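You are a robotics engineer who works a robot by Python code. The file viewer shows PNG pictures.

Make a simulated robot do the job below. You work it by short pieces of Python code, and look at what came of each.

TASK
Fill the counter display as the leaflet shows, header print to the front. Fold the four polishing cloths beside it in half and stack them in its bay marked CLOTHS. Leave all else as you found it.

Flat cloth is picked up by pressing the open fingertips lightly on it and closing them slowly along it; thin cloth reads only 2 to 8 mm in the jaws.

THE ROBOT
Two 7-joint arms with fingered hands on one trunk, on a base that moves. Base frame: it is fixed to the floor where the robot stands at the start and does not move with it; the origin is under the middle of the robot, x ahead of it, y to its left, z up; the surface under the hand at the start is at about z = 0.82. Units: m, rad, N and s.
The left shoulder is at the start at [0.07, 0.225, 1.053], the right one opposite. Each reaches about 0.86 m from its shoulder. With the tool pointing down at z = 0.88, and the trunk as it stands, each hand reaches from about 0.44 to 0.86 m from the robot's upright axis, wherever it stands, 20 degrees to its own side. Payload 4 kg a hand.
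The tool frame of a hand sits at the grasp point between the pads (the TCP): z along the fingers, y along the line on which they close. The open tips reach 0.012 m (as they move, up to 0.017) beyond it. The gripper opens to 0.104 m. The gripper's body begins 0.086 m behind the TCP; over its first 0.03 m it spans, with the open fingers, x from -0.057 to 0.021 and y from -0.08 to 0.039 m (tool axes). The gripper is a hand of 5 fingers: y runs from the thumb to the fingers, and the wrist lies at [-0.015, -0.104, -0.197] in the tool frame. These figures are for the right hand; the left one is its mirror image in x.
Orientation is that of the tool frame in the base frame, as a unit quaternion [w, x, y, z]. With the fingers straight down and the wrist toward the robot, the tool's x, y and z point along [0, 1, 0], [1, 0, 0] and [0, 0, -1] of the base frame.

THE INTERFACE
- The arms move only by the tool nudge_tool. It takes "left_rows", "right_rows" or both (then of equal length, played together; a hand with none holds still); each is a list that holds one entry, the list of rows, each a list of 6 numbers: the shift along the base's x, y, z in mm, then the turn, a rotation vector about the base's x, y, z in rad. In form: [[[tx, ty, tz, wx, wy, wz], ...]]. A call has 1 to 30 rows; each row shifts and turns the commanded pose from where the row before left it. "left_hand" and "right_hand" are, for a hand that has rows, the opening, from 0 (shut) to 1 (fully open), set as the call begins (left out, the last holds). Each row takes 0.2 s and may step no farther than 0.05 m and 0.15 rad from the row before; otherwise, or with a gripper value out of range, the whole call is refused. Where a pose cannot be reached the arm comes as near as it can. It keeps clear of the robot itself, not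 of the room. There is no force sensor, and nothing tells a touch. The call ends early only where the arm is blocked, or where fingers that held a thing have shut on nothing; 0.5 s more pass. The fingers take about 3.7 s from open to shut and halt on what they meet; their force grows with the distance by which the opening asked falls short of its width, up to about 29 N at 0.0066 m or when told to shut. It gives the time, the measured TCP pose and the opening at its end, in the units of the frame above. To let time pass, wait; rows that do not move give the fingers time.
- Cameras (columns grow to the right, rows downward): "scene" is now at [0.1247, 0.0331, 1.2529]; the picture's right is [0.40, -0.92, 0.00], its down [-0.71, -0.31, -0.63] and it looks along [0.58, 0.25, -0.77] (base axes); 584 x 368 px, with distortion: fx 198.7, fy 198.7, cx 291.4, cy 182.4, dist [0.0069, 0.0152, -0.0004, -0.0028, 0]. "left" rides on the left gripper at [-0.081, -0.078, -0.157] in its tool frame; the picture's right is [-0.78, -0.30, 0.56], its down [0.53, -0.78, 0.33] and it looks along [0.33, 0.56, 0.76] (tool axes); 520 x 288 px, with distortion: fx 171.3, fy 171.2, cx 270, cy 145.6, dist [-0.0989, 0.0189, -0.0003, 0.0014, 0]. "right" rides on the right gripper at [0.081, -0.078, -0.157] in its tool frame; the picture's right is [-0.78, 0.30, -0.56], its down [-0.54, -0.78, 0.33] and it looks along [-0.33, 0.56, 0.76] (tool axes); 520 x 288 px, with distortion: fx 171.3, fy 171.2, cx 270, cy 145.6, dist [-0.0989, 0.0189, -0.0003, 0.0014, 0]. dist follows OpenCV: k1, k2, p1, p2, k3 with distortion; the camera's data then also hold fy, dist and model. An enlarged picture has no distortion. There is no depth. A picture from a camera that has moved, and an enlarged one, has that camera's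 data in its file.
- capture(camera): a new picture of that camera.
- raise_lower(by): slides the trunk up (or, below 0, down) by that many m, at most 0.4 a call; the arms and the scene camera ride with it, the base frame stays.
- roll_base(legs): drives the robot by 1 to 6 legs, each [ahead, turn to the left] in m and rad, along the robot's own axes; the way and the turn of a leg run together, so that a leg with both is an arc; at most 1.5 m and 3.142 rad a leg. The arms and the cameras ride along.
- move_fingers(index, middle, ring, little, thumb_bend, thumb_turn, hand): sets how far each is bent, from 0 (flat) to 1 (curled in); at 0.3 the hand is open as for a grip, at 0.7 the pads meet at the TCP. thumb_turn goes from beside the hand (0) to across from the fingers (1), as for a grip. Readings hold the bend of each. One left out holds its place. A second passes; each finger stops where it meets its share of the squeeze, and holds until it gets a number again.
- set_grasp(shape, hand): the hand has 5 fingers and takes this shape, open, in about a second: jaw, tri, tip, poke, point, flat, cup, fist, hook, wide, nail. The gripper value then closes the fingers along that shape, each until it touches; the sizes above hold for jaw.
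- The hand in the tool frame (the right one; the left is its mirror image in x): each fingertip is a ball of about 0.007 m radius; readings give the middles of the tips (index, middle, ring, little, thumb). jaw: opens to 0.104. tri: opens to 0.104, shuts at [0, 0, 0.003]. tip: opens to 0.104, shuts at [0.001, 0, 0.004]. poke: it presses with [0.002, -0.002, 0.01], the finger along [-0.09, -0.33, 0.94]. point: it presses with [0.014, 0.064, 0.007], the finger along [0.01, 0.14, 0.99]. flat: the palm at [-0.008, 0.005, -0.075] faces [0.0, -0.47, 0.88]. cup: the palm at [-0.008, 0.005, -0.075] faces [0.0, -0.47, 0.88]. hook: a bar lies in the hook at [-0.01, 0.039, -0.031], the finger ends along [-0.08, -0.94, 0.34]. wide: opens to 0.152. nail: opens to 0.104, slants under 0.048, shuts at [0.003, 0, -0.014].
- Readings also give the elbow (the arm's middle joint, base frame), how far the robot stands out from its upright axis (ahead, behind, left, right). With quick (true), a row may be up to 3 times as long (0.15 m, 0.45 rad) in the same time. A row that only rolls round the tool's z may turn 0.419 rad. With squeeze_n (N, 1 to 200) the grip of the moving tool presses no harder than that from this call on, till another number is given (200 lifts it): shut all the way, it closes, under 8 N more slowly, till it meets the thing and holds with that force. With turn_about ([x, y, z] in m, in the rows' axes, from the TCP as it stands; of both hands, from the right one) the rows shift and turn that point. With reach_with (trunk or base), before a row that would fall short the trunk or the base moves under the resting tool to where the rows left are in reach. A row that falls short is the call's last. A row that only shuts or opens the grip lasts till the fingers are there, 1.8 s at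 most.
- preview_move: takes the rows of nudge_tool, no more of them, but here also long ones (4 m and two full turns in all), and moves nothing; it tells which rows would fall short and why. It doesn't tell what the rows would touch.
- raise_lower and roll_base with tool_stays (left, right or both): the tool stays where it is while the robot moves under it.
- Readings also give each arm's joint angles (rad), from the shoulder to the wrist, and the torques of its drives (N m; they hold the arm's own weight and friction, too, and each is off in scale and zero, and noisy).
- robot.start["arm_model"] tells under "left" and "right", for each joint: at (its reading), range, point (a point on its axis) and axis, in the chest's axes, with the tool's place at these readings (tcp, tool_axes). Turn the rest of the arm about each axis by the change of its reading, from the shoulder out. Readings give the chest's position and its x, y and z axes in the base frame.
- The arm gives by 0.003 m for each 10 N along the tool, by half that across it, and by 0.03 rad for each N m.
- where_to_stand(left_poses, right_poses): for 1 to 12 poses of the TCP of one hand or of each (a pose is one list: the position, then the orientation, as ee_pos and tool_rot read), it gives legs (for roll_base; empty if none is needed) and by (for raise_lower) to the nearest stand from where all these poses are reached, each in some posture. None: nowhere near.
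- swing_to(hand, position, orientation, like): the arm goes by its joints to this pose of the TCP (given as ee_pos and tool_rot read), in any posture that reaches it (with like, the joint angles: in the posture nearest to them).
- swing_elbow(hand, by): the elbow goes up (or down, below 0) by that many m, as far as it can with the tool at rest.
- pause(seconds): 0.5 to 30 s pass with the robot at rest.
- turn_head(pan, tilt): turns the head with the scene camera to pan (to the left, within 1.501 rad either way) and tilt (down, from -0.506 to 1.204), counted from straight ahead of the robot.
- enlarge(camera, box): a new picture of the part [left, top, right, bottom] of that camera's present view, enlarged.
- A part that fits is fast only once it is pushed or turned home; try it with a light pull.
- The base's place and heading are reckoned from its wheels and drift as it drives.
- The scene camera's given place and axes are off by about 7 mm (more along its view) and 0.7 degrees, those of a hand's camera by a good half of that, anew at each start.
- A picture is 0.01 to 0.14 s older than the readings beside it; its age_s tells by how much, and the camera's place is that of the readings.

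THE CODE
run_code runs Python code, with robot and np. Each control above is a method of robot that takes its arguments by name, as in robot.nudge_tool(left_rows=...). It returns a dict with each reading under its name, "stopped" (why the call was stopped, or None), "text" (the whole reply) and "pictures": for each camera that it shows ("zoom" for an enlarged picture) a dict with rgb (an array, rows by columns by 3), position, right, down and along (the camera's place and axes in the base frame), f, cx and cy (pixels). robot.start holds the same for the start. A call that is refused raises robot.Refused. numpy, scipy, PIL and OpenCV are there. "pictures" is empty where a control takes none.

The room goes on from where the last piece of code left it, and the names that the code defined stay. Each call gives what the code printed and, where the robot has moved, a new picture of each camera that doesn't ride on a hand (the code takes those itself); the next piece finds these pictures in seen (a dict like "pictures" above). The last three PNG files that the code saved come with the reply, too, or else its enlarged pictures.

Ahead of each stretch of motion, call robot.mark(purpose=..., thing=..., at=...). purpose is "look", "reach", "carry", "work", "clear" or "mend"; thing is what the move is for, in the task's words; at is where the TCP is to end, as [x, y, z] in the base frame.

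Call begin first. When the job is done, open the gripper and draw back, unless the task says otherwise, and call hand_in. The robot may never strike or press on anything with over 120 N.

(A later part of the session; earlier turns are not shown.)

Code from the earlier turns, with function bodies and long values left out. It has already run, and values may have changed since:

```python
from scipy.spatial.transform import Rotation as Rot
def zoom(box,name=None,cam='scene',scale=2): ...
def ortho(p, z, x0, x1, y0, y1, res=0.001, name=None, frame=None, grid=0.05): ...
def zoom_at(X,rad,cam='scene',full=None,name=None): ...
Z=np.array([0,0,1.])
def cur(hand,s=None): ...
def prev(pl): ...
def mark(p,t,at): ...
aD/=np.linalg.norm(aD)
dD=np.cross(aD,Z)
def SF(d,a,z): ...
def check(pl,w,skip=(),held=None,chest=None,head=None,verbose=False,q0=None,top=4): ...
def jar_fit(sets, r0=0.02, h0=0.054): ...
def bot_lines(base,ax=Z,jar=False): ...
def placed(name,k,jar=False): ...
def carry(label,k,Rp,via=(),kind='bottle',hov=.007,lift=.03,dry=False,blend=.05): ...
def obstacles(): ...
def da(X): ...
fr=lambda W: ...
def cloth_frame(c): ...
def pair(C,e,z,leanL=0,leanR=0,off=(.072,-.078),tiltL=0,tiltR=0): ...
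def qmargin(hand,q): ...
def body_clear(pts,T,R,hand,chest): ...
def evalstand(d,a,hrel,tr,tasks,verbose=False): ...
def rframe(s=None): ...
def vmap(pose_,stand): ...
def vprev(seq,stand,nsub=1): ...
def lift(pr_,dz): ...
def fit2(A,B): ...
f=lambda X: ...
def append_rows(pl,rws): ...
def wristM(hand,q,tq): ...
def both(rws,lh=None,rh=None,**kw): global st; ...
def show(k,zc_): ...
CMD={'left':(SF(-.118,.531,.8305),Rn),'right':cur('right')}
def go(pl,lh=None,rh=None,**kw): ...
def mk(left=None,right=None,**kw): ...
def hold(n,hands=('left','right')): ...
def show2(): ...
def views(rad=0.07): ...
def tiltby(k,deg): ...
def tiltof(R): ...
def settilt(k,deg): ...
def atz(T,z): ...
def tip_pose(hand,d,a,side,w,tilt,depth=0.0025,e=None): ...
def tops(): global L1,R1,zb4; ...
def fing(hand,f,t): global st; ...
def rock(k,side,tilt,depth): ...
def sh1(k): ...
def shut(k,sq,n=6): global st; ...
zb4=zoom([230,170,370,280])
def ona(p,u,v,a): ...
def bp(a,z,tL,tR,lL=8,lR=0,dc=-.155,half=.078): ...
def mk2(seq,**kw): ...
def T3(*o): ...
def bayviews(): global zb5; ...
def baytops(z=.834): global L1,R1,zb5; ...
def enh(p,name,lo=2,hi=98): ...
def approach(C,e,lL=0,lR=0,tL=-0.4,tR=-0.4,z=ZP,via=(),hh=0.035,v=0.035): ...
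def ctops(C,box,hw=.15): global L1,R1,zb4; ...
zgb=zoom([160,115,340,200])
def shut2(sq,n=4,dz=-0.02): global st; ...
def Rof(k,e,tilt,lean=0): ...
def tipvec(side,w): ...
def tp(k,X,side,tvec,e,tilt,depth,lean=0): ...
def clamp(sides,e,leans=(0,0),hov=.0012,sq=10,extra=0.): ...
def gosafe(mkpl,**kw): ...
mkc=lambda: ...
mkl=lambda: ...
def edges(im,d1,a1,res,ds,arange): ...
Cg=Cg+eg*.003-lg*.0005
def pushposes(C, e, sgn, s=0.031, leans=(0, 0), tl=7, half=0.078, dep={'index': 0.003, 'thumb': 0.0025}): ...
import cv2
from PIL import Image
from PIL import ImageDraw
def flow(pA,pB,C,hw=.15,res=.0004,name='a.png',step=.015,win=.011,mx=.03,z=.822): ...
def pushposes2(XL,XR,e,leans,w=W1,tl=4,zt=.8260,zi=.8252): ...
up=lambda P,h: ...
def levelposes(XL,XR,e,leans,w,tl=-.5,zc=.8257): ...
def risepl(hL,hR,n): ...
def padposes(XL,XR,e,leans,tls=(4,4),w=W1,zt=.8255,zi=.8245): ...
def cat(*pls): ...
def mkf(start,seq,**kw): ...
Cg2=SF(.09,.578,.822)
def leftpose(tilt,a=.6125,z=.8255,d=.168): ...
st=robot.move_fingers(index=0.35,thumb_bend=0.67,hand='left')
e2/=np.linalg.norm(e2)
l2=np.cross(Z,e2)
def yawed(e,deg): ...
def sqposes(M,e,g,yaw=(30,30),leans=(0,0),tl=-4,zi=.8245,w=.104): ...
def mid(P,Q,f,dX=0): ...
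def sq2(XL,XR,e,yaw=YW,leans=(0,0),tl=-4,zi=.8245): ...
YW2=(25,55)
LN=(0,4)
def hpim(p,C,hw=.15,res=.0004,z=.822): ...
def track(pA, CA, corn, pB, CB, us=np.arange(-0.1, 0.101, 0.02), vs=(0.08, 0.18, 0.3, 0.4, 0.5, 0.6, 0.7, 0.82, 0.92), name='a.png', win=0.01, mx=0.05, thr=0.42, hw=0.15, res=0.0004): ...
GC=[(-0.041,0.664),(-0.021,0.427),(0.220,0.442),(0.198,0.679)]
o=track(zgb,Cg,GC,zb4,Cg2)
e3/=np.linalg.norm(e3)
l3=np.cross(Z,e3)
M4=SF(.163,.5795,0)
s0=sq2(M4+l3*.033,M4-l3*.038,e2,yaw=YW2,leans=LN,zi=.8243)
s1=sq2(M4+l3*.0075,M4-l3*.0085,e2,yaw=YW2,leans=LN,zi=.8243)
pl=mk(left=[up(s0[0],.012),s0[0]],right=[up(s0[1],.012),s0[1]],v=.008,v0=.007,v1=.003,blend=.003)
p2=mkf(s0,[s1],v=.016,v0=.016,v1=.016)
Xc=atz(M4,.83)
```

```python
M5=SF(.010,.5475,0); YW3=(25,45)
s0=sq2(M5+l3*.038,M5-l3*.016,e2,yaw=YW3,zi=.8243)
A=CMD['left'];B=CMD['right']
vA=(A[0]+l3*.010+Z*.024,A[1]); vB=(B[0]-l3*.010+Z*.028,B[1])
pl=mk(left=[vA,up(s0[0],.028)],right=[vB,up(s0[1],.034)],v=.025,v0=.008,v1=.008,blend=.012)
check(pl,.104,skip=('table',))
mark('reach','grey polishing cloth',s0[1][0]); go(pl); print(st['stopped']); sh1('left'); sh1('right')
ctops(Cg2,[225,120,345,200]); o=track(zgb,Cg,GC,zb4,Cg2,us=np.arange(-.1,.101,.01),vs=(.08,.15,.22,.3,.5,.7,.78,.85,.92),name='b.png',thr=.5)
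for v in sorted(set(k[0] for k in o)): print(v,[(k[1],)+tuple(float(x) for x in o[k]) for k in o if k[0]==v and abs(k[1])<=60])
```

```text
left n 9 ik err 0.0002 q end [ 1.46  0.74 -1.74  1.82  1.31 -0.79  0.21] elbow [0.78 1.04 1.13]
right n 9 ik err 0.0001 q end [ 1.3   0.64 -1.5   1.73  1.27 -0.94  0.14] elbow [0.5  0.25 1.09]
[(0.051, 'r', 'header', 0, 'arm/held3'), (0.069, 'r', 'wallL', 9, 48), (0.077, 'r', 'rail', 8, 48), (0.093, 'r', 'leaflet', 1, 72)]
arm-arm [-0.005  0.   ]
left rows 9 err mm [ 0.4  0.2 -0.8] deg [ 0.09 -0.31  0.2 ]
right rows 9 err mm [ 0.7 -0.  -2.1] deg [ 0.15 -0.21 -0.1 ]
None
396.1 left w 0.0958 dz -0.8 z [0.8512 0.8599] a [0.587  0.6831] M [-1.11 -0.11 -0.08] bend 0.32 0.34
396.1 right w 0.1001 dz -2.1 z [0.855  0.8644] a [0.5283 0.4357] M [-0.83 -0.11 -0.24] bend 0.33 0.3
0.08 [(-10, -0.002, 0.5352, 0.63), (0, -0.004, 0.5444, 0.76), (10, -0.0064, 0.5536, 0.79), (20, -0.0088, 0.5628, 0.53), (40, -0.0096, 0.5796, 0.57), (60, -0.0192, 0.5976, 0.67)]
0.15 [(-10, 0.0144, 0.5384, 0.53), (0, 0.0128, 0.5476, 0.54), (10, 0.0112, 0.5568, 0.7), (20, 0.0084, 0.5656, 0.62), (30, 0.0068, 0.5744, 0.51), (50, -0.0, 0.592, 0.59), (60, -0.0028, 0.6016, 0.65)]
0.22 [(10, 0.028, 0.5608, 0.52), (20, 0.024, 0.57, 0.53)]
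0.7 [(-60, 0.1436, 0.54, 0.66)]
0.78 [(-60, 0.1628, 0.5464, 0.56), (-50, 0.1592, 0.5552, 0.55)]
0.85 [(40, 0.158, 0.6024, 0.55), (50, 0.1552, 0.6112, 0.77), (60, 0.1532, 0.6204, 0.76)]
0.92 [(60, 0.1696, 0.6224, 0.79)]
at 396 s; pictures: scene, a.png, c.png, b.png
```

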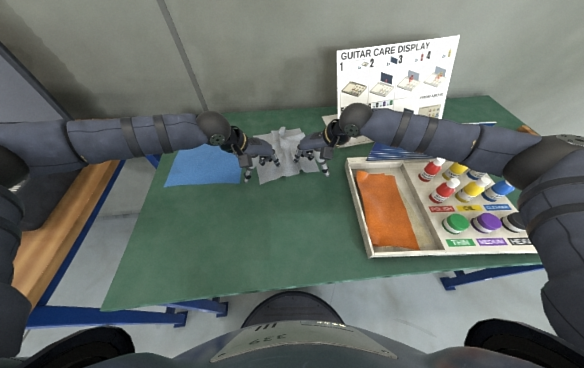

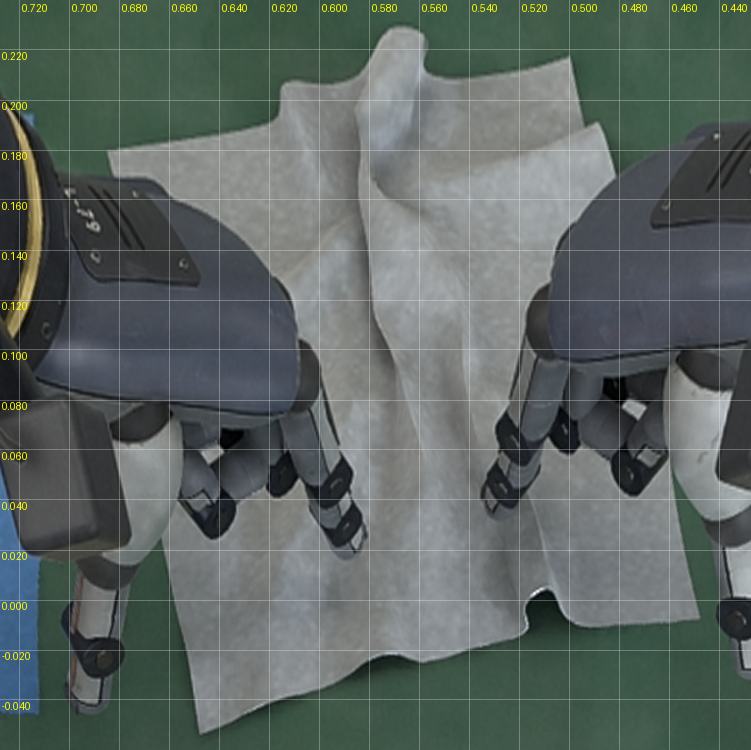

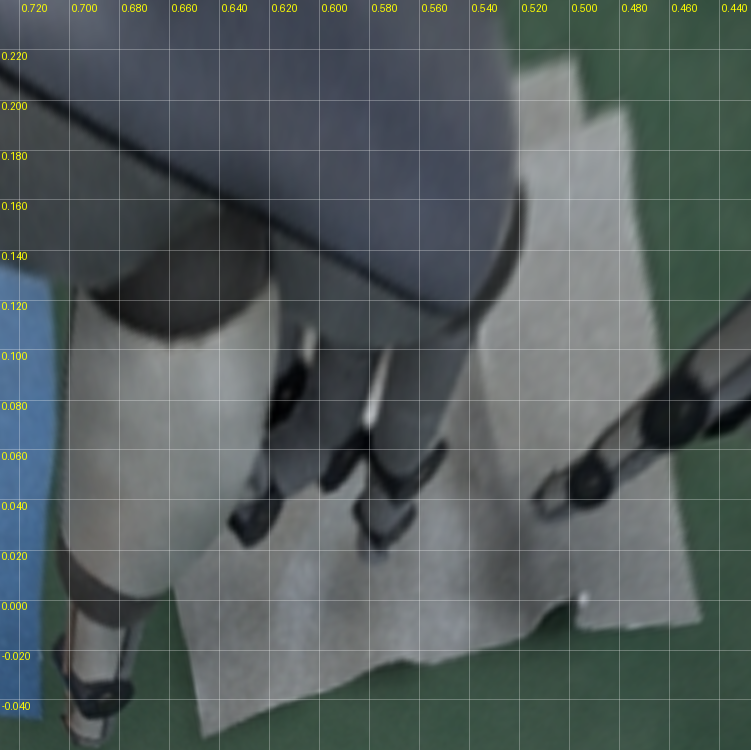

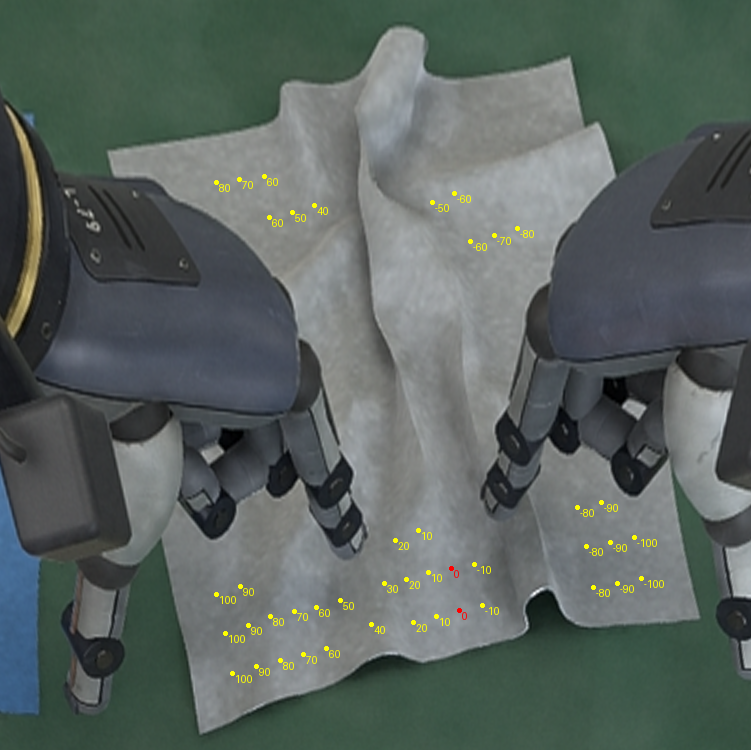

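```python
M5=SF(.011,.5475,0)
s0=sq2(M5+l3*.034,M5-l3*.021,e2,yaw=YW3,zi=.8243); s1=sq2(M5+l3*.021,M5+l3*.006,e2,yaw=YW3,zi=.8243)
pl=mk(left=[up(s0[0],.014),s0[0]],right=[up(s0[1],.016),s0[1]],v=.009,v0=.008,v1=.003,blend=.003)
p2=mkf(s0,[s1],v=.015,v0=.015,v1=.015); print(p2['left']['rows'],p2['right']['rows'])
go(pl); print(st['stopped']); sh1('left'); sh1('right')
mark('work','grey polishing cloth',s1[1][0])
go(p2); print(st['stopped']); sh1('left'); sh1('right')
Xc=atz(M5+l3*.012,.83)
ctops(Cg2,[225,120,345,200]); o=track(zgb,Cg,GC,zb4,Cg2,us=np.arange(-.1,.101,.01),vs=(.08,.15,.22,.85,.92),name='b.png',thr=.5)
zoom_at(Xc,.06,'left',name='c.png')
```

```text
[[-0.7808 -6.4529  0.      0.      0.      0.    ]
 [-0.7808 -6.4529  0.      0.      0.      0.    ]] [[ 1.6217 13.4022  0.      0.      0.      0.    ]
 [ 1.6217 13.4022  0.      0.      0.      0.    ]]
left rows 5 err mm [-0.8 -1.   2. ] deg [-0.36 -0.37  0.21]
right rows 5 err mm [-0.1  0.3  1.2] deg [ 0.4  -0.47 -0.1 ]
None
400.0 left w 0.0943 dz 2.0 z [0.8259 0.8342] a [0.5818 0.6777] M [-1.12  0.14 -0.28] bend 0.32 0.34
400.0 right w 0.0965 dz 1.2 z [0.8258 0.8334] a [0.5257 0.4308] M [-0.42 -0.19 -0.21] bend 0.33 0.3
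left rows 2 err mm [1.  0.3 2. ] deg [-0.46 -0.5   0.32]
right rows 2 err mm [ 0.5 -1.4  0.3] deg [ 0.19 -0.37 -0.35]
None
400.9 left w 0.096 dz 2.0 z [0.826  0.8344] a [0.5719 0.666 ] M [-1.12 -0.37  0.12] bend 0.31 0.34
400.9 right w 0.0972 dz 0.3 z [0.8258 0.8327] a [0.5526 0.4559] M [-0.69  0.29 -0.5 ] bend 0.3 0.3
at 403 s; pictures: scene, a.png, b.png, c.png
```

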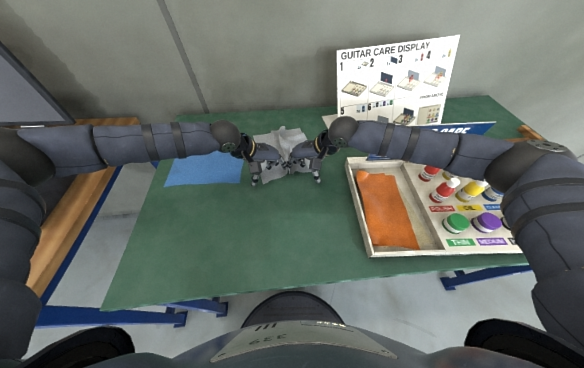

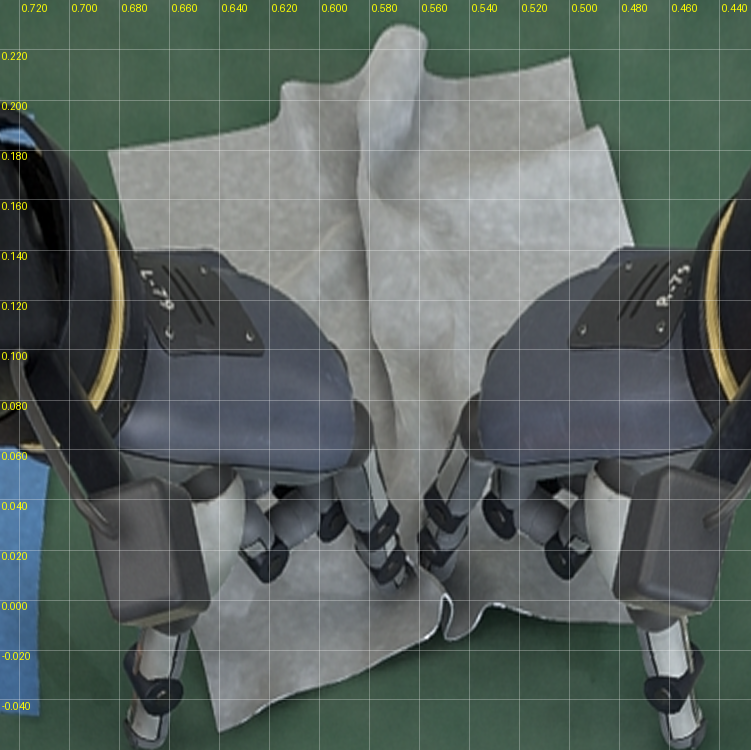

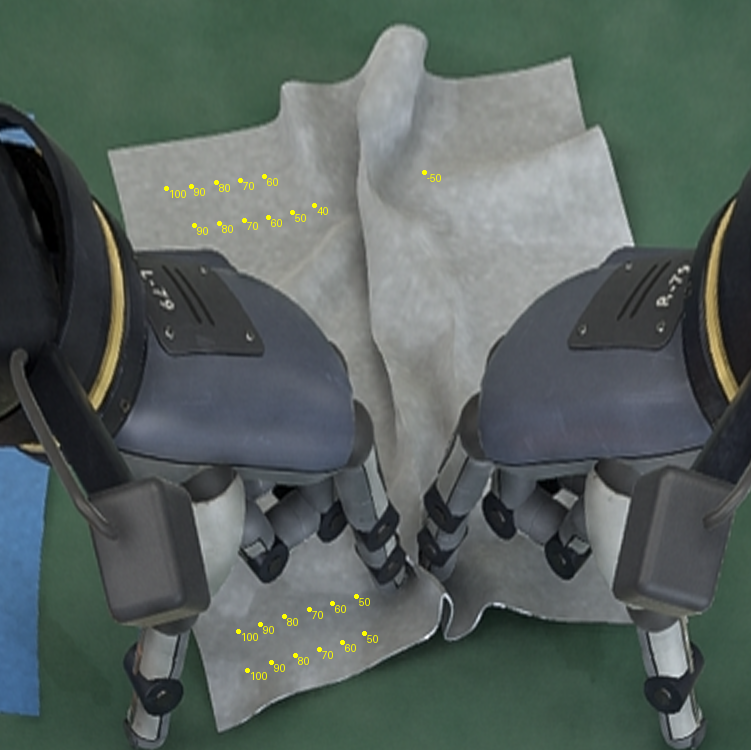

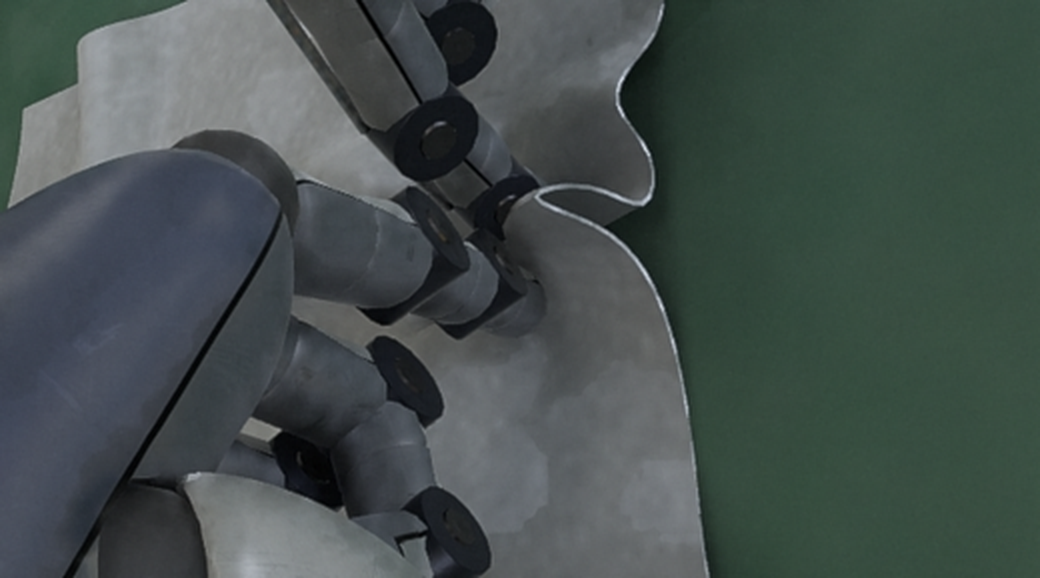

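```python
XF=SF(.161,.578,0); XN=SF(.006,.5605,0); e4=(XF-XN)/np.linalg.norm(XF-XN); l4=np.cross(Z,e4); W3=.036
pp=(levelposes(XF,XN,e4,(16,8),W3,tl=-.5,zc=.8305)[0],levelposes(XF,XN,e4,(16,8),W3,tl=-.5,zc=.8300)[1])
A=CMD['left'];B=CMD['right']
a1=(A[0]+l3*.008+Z*.034,A[1]); b1=(B[0]-l3*.008+Z*.034,B[1])
a2=mid(a1,up(pp[0],.032),.62,l3*.024); b2=mid(b1,up(pp[1],.032),.25,-e4*.004)
pl=mk2([(a1,b1),(a2,b2),(up(pp[0],.030),up(pp[1],.030)),(up(pp[0],.008),up(pp[1],.008))],v=.024,v0=.008,v1=.005,blend=.012,w=.09)
print(len(pl['left']['rows'])); check(pl,(.104,W3),skip=('table',)); prev(pl)
```

```text
15
left n 15 ik err 0.0002 q end [ 1.34  0.23 -1.51  0.77  1.85 -0.84 -1.18] elbow [0.78 0.87 1.09]
right n 15 ik err 0.0002 q end [ 1.25  0.37 -1.46  1.34  1.69 -0.97 -0.93] elbow [0.55 0.31 1.07]
[(0.055, 'r', 'header', 15, 'arm/held2'), (0.088, 'r', 'wallL', 2, 48), (0.096, 'r', 'rail', 2, 48), (0.101, 'r', 'red2', 0, 'arm/held5')]
arm-arm [-0.006  0.   ]
every row is in reach
left fingertips at the last pose, as now bent (base frame): [[0.995, 0.487, 0.837], [1.001, 0.541, 0.889], [1.015, 0.542, 0.901], [1.025, 0.541, 0.911], [1.019, 0.596, 0.84]]
right fingertips at the last pose, as now bent (base frame): [[0.866, 0.623, 0.835], [0.856, 0.567, 0.887], [0.869, 0.561, 0.897], [0.88, 0.558, 0.906], [0.841, 0.512, 0.838]]
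at 406 s; pictures: scene
```

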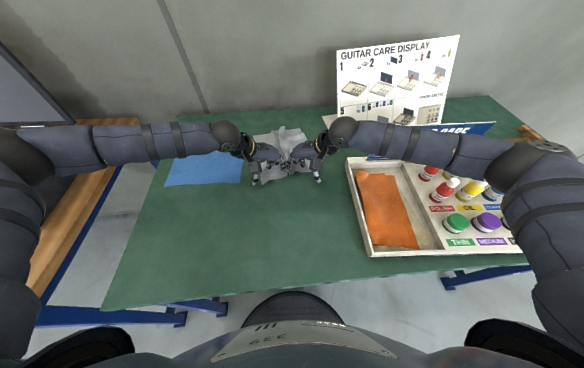

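```python
a0_=(A[0]+l3*.002+Z*.014,A[1]); b0_=(B[0]-l3*.002+Z*.014,B[1])
p1=mk2([(a0_,b0_)],v=.008,v0=.007,v1=.008)
p2=mkf((a0_,b0_),[(a1,b1),(a2,b2),(up(pp[0],.030),up(pp[1],.030)),(up(pp[0],.008),up(pp[1],.008))],v=.024,v0=.010,v1=.005,blend=.012,w=.09)
sub={k:dict(rows=x['rows'][2:],T=x['T'][2:],R=x['R'][2:]) for k,x in p2.items()}
check(sub,(.095,W3),skip=('table',)); print(len(p2['left']['rows']))
mark('reach','grey polishing cloth',pp[1][0])
go(p1); go(p2,lh=W3/.104,rh=W3/.104,squeeze_n=10); print(st['stopped']); sh1('left'); sh1('right')
ctops(Cg2,[225,120,345,200])
zoom_at(cur('right')[0],.06,'right',name='b.png'); zoom_at(cur('left')[0],.06,'left',name='c.png')
```

```text
left n 12 ik err 0.0002 q end [ 1.34  0.23 -1.51  0.77  1.85 -0.84 -1.18] elbow [0.78 0.87 1.09]
right n 12 ik err 0.0002 q end [ 1.25  0.37 -1.46  1.34  1.69 -0.97 -0.93] elbow [0.55 0.31 1.07]
[(0.055, 'r', 'header', 12, 'arm/held2'), (0.088, 'r', 'wallL', 0, 48), (0.095, 'r', 'rail', 0, 48), (0.107, 'r', 'red2', 12, 'arm/held6')]
arm-arm [0.013 0.   ]
14
left rows 2 err mm [ 0.1 -0.3 -0.6] deg [ 0.09 -0.31  0.2 ]
right rows 2 err mm [ 0.1 -0.1 -2.4] deg [ 0.05  0.1  -0.1 ]
left rows 14 err mm [ 0.7 -0.5 -0.8] deg [-0.25 -0.    0.04]
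right rows 14 err mm [ 0.6 -0.8 -3. ] deg [-0.   -0.02 -0.08]
None
409.9 left w 0.0377 dz -0.8 z [0.8375 0.8385] a [0.5527 0.6041] M [-0.86  0.58 -0.61] bend 0.56 0.55
409.9 right w 0.0355 dz -3.0 z [0.8339 0.8363] a [0.5849 0.5361] M [-0.78 -0.5   0.09] bend 0.56 0.56
at 410 s; pictures: scene, a.png, b.png, c.png
```

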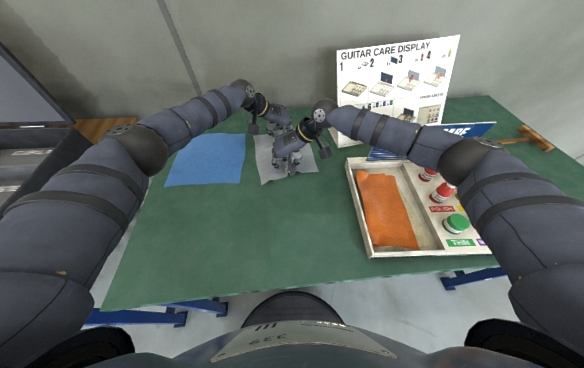

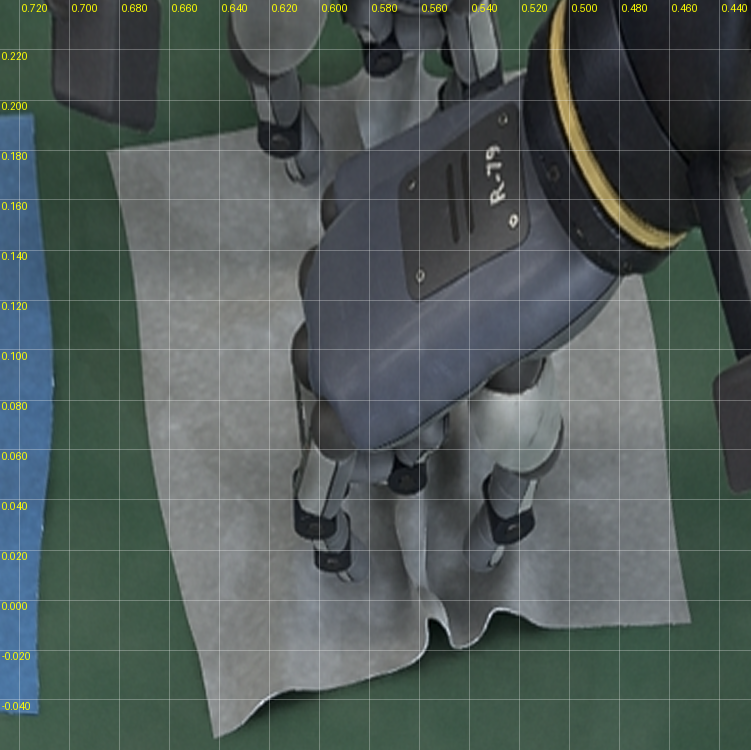

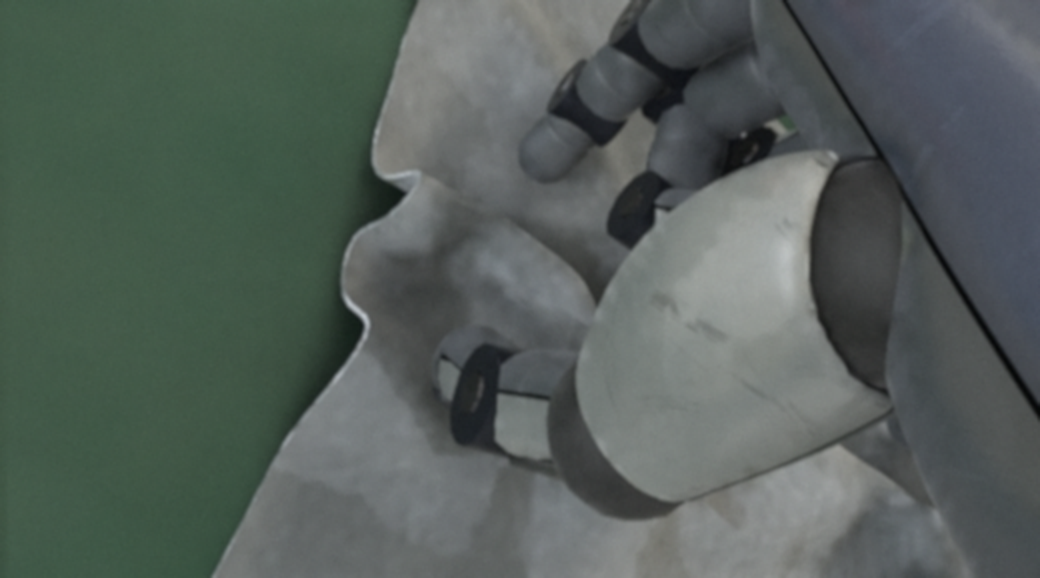

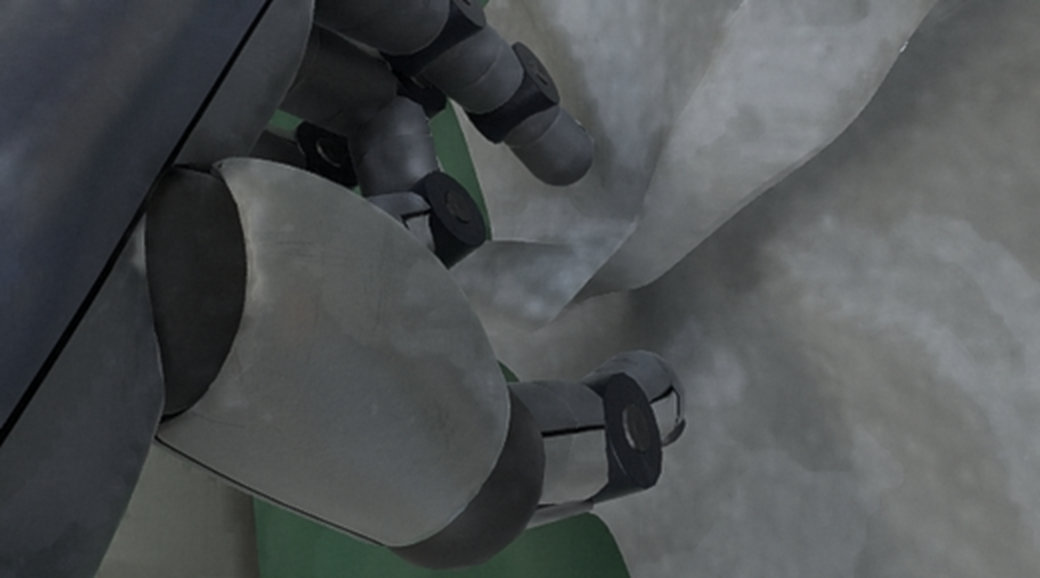

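```python
A=CMD['left'];B=CMD['right']
go(mk2([(up(A,-.0073),up((B[0]-l4*.001,B[1]),-.0052))],v=.004,v0=.004,v1=.003)); sh1('left'); sh1('right')
mark('work','grey polishing cloth',CMD['right'][0])
go(risepl(0,0,7),lh=0,rh=0,squeeze_n=10); print(st['stopped']); sh1('left'); sh1('right')
ctops(Cg2,[225,120,345,200])
zoom_at(cur('right')[0],.06,'right',name='b.png'); zoom_at(cur('left')[0],.06,'left',name='c.png')
```

```text
left rows 2 err mm [ 0.4 -0.3 -0.6] deg [-0.25 -0.    0.04]
right rows 2 err mm [ 0.7 -0.8 -2.6] deg [ 0.01 -0.02 -0.19]
410.7 left w 0.0377 dz -0.6 z [0.8304 0.8314] a [0.5528 0.6042] M [-0.89  0.39 -0.38] bend 0.56 0.55
410.7 right w 0.0355 dz -2.6 z [0.8291 0.8315] a [0.5839 0.5351] M [-0.87 -0.49  0.02] bend 0.56 0.56
left rows 7 err mm [ 0.2 -0.3  0.1] deg [-0.25 -0.    0.04]
right rows 7 err mm [ 0.5 -0.7 -2.5] deg [ 0.01 -0.02 -0.19]
None
414.7 left w 0.0 dz 0.1 z [0.8296 0.8302] a [0.5737 0.5865] M [-0.76  0.59 -0.56] bend 0.68 0.7
414.7 right w 0.0 dz -2.5 z [0.8333 0.8337] a [0.5516 0.5612] M [-0.89 -0.28 -0.13] bend 0.73 0.7
at 415 s; pictures: scene, a.png, b.png, c.png
```

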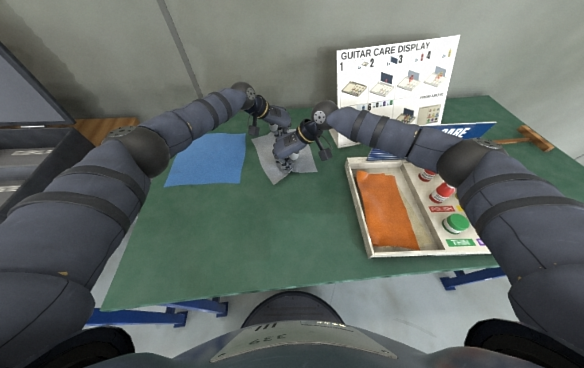

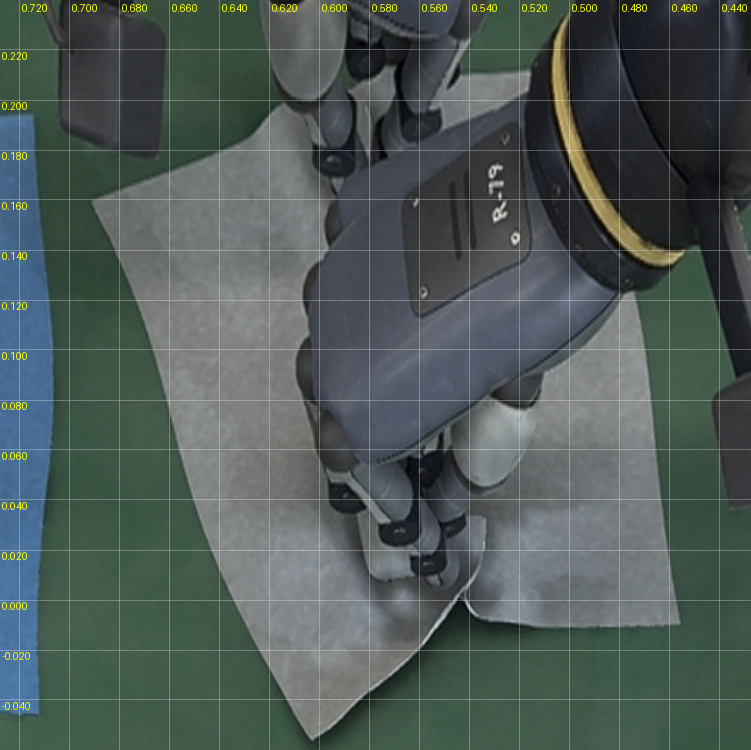

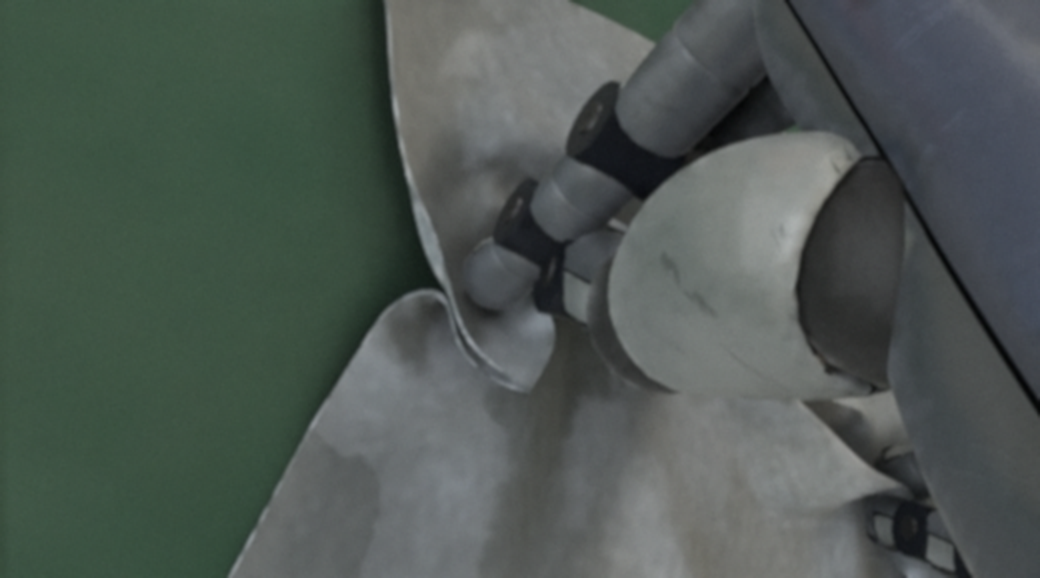

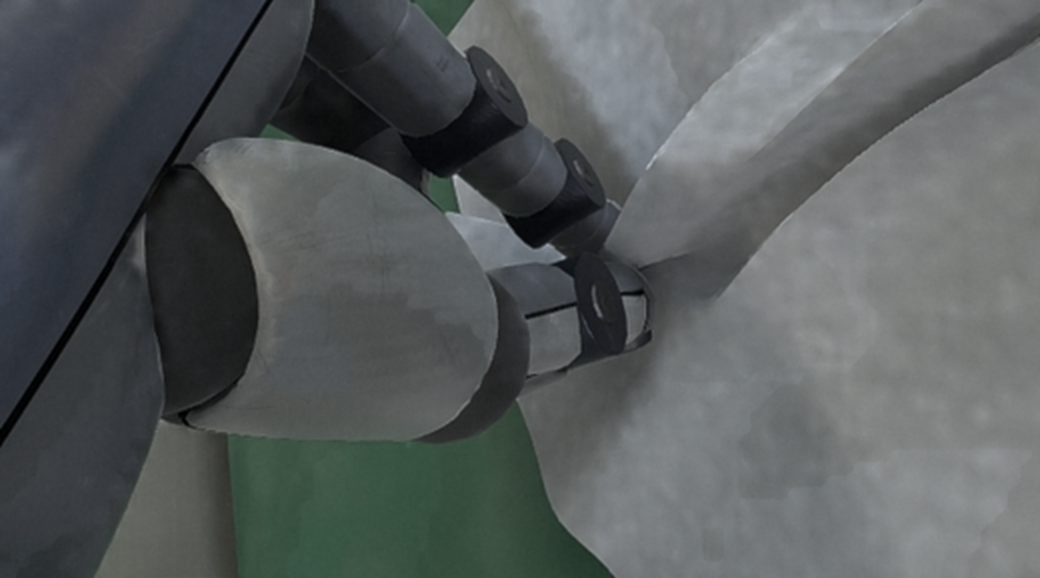

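```python
mark('carry','grey polishing cloth',bp(.318,.862,15,-8)[1][0])
A=CMD['left'];B=CMD['right']; tA=up(A,.05); tB=up(B,.052)
gosafe(lambda: mk2([(tA,tB)],v=.010,v0=.004,v1=.006)); print(st['stopped']); sh1('left'); sh1('right'); print(st['right_fingertips'][0],st['right_fingertips'][4])
zoom([225,110,345,200],'a.png'); zoom_at(cur('right')[0],.09,'right',name='b.png'); zoom_at(cur('left')[0],.09,'left',name='c.png')
```

```text
left rows 6 err mm [ 0.1 -1.1 -0.4] deg [-0.25 -0.    0.04]
right rows 6 err mm [ 0.5 -0.8 -2. ] deg [-0.01 -0.14 -0.19]
None
416.3 left w 0.0 dz -0.4 z [0.8791 0.8802] a [0.5729 0.5854] M [-0.8   0.63 -0.66] bend 0.68 0.7
416.3 right w 0.0 dz -2.0 z [0.8858 0.8862] a [0.5515 0.5612] M [-0.83 -0.22 -0.17] bend 0.73 0.7
[0.0044, -0.007, -0.0001] [-0.008, 0.0014, 0.0012]
at 416 s; pictures: scene, a.png, b.png, c.png
```

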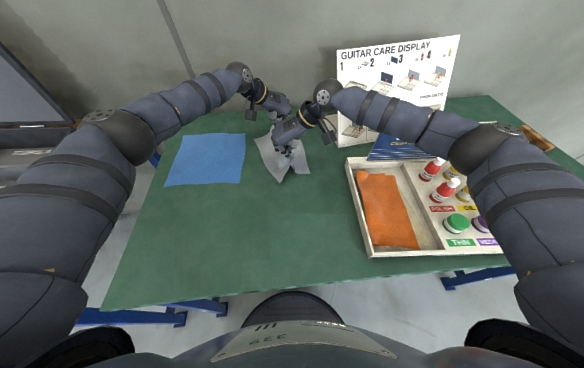

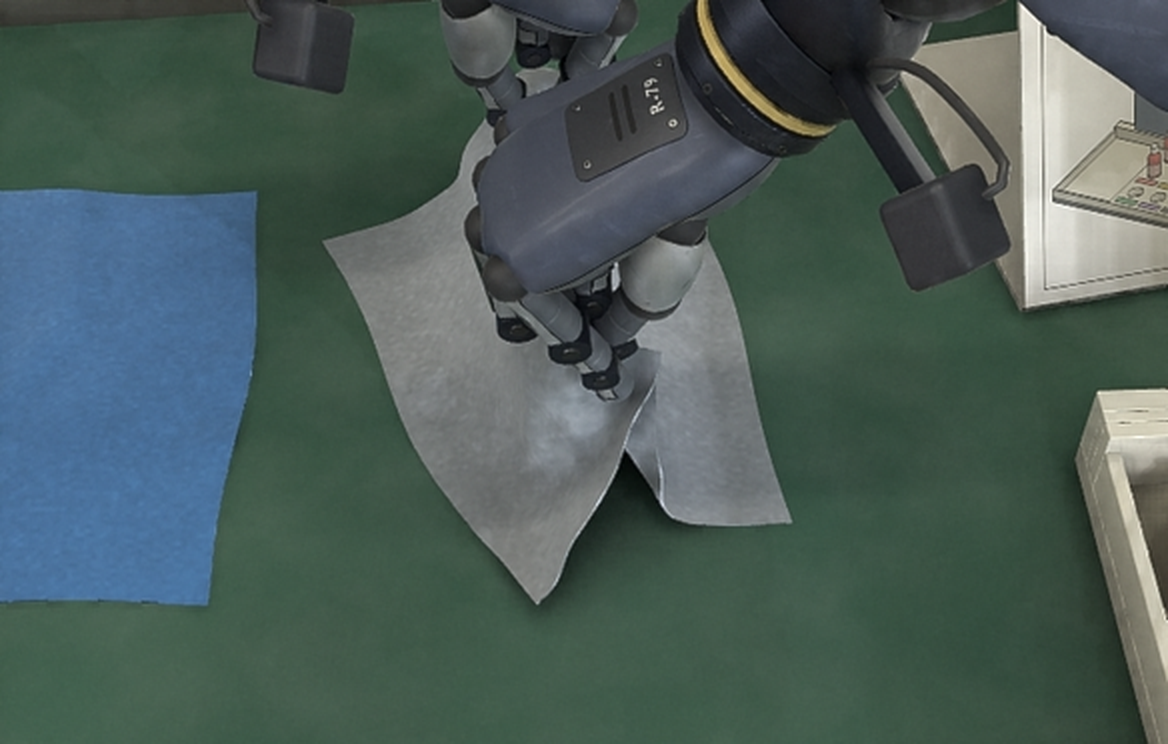

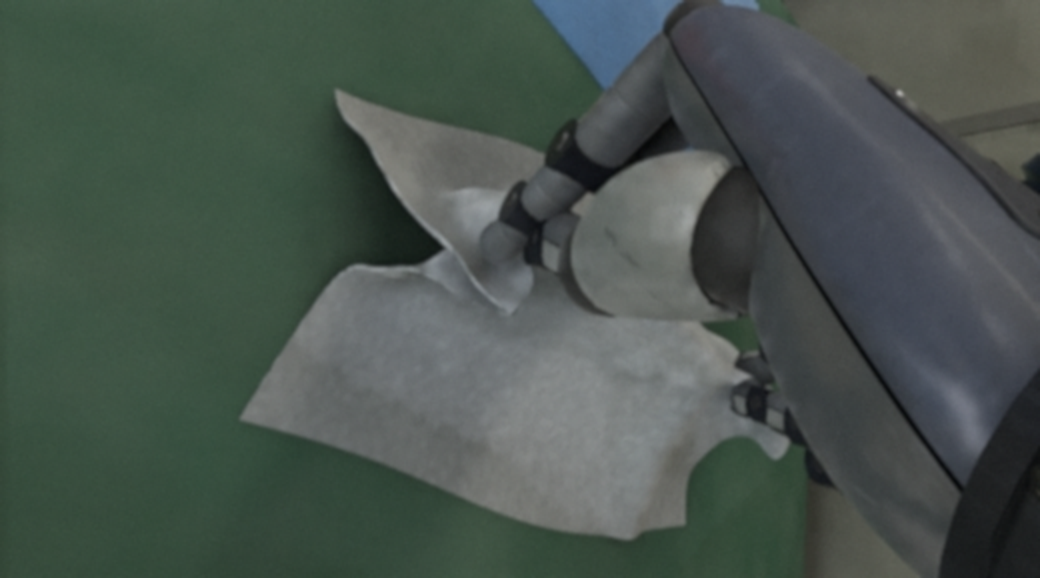

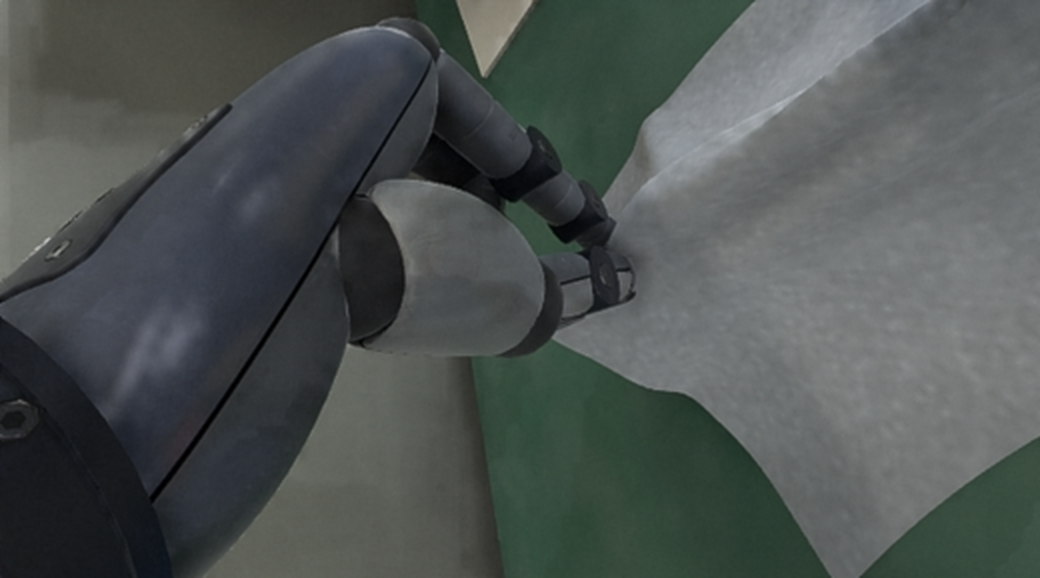

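```python
hf=.081
A=CMD['left'];B=CMD['right']
w1=(up((A[0]+e4*.003,A[1]),.075),up((B[0]-e4*.003,B[1]),.072))
seq=[w1,bp(.56,.985,0,0,12,6,dc=0.0,half=hf),bp(.47,1.0,5,0,4,dc=-.165,half=hf)]
seq2=[bp(.26,1.003,17,0,half=hf,dc=-.16),bp(.197,.993,20,0,half=hf,dc=-.158)]
pl=mk2(seq+seq2,v=.032,v0=.008,v1=.006,blend=.04)
print(len(pl['left']['rows'])); check(pl,0.0,skip=('table',),top=6); prev(pl)
```

```text
21
left n 21 ik err 0.0002 q end [ 1.49 -0.27 -1.52  1.06  1.65 -0.6  -0.39] elbow [0.72 0.72 1.14]
right n 21 ik err 0.0002 q end [ 1.38  1.69 -1.31  2.09  2.23 -1.4  -1.24] elbow [0.17 0.21 1.17]
[(0.021, 'l', 'header', 21, 36), (0.061, 'l', 'red1', 21, 0), (0.075, 'r', 'header', 0, 'arm/held2'), (0.081, 'l', 'red2', 21, 0), (0.093, 'r', 'red2', 21, 36), (0.101, 'r', 'green', 21, 48)]
arm-arm [0.029 0.   ]
every row is in reach
left fingertips at the last pose, as now bent (base frame): [[0.653, 0.25, 0.99], [0.666, 0.274, 1.048], [0.681, 0.274, 1.057], [0.693, 0.272, 1.063], [0.66, 0.259, 0.987]]
right fingertips at the last pose, as now bent (base frame): [[0.498, 0.301, 0.991], [0.512, 0.302, 1.049], [0.527, 0.295, 1.057], [0.538, 0.29, 1.061], [0.512, 0.305, 0.99]]
at 416 s; pictures: scene
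```

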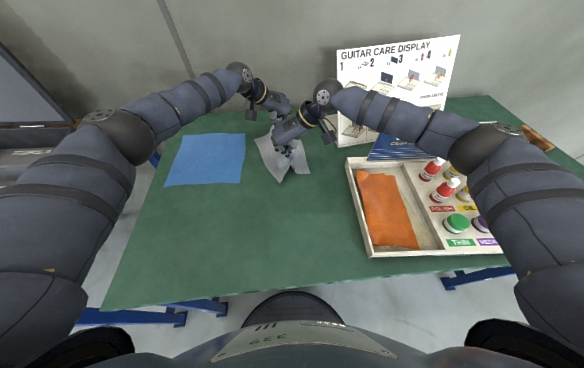

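```python
go(pl); print(st['stopped']); sh1('left'); sh1('right')
zoom([320,110,470,270],'a.png'); Xm=(cur('left')[0]+cur('right')[0])/2-Z*.06
zoom_at(Xm,.13,'right',name='b.png'); zoom_at(Xm,.13,'left',name='c.png')
```

```text
left rows 21 err mm [-0.6 -1.1 -0.3] deg [0.13 0.02 0.12]
right rows 21 err mm [ 0.1 -1.3 -2.4] deg [-0.09  0.13 -0.12]
None
421.0 left w 0.0 dz -0.3 z [0.9894 0.9856] a [0.1906 0.203 ] M [-1.48  1.01 -0.83] bend 0.68 0.7
421.0 right w 0.0 dz -2.4 z [0.9903 0.9894] a [0.1871 0.1972] M [-0.65  0.18 -0.35] bend 0.74 0.7
at 422 s; pictures: scene, a.png, b.png, c.png
```

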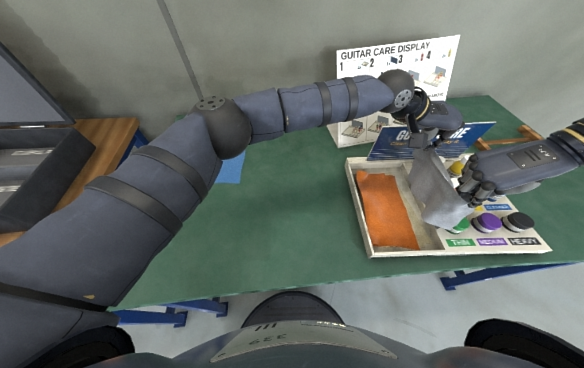

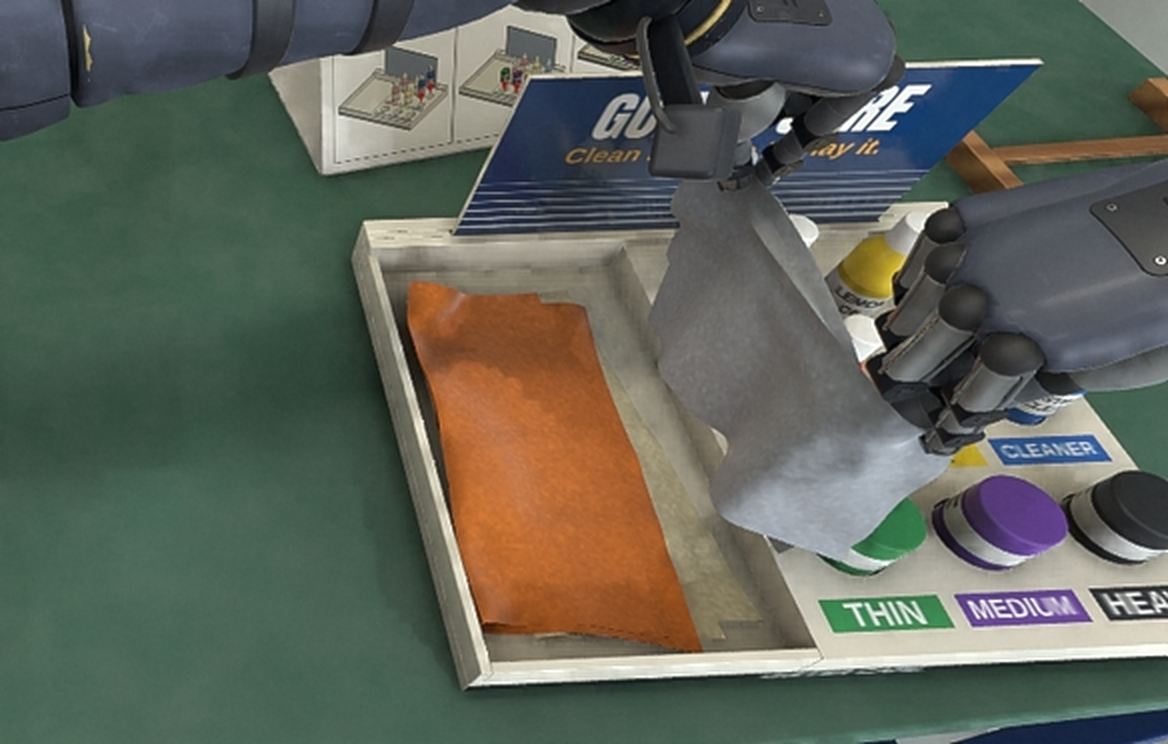

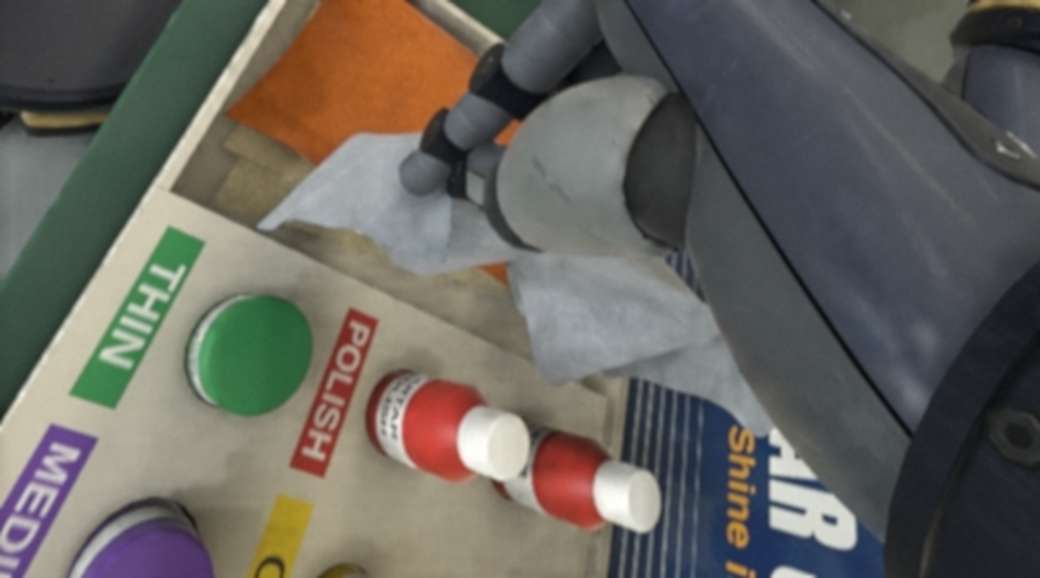

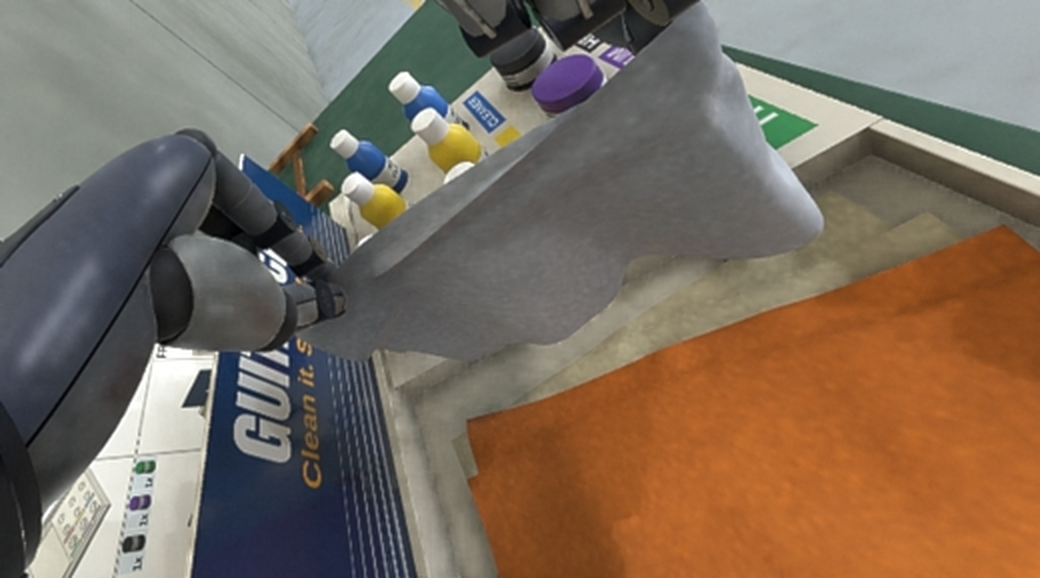

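```python
def yawR(P,deg,k=1):
    P=list(P); P[k]=(P[k][0],Rot.from_rotvec(Z*np.radians(deg)).as_matrix()@P[k][1]); return tuple(P)
seq=[yawR(bp(.195,.970,20,0,dc=-.156,half=hf),-20),yawR(bp(.224,.945,18,0,dc=-.156,half=hf),-35),yawR(bp(.314,.865,14,-8,dc=-.156,half=hf+.001),-40)]
pl=mk2(seq,v=.013,v0=.006,v1=.005,blend=.015,w=.12)
print(len(pl['left']['rows'])); check(pl,0.0,skip=('table',),top=6); prev(pl)
```

```text
16
left n 16 ik err 0.0002 q end [ 1.36  0.03 -1.71  1.36  1.5  -0.49 -0.31] elbow [0.77 0.81 1.09]
right n 16 ik err 0.0002 q end [ 1.07  1.47 -1.45  2.48  1.15 -0.87  0.17] elbow [0.24 0.19 1.14]
[(0.017, 'l', 'header', 3, 36), (0.02, 'l', 'wallL', 16, 51), (0.021, 'r', 'wallL', 16, 3), (0.022, 'l', 'rail', 16, 36), (0.033, 'r', 'wallF', 16, 48), (0.046, 'l', 'red1', 3, 0)]
arm-arm [ 0.057 16.   ]
every row is in reach
left fingertips at the last pose, as now bent (base frame): [[0.694, 0.36, 0.862], [0.704, 0.378, 0.921], [0.72, 0.377, 0.931], [0.731, 0.376, 0.937], [0.701, 0.371, 0.859]]
right fingertips at the last pose, as now bent (base frame): [[0.534, 0.416, 0.864], [0.553, 0.412, 0.92], [0.561, 0.398, 0.929], [0.567, 0.388, 0.933], [0.548, 0.41, 0.862]]
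at 422 s; pictures: scene
```

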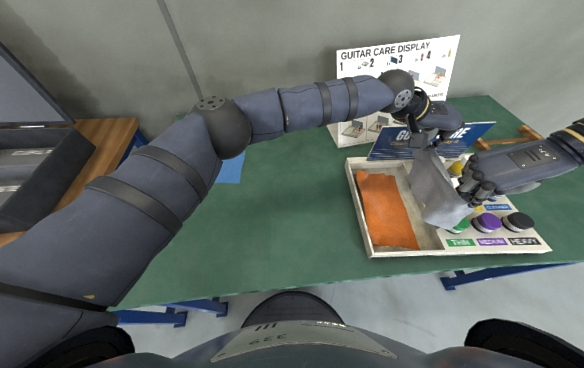

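```python
seq=[yawR(bp(.195,.970,20,0,dc=-.156,half=hf),-18),yawR(bp(.224,.945,18,0,dc=-.156,half=hf),-30),yawR(bp(.314,.865,14,-8,dc=-.156,half=hf+.001),-33)]
pl=mk2(seq,v=.013,v0=.006,v1=.005,blend=.015,w=.12)
go(pl); print(st['stopped']); sh1('left'); sh1('right')
baytops(.842); zoom([330,130,470,270],'a.png')
```

```text
left rows 16 err mm [-0.2 -0.2 -0.1] deg [-0.29  0.07 -0.05]
right rows 16 err mm [ 0.1 -0.5 -1.8] deg [0.1  0.01 0.04]
None
425.5 left w 0.0 dz -0.1 z [0.8612 0.8586] a [0.309  0.3217] M [-1.33  0.4  -0.34] bend 0.68 0.7
425.5 right w 0.0 dz -1.8 z [0.8641 0.8625] a [0.3084 0.3106] M [-0.8  -0.01 -0.34] bend 0.74 0.7
at 426 s; pictures: scene, b.png, c.png, a.png
```

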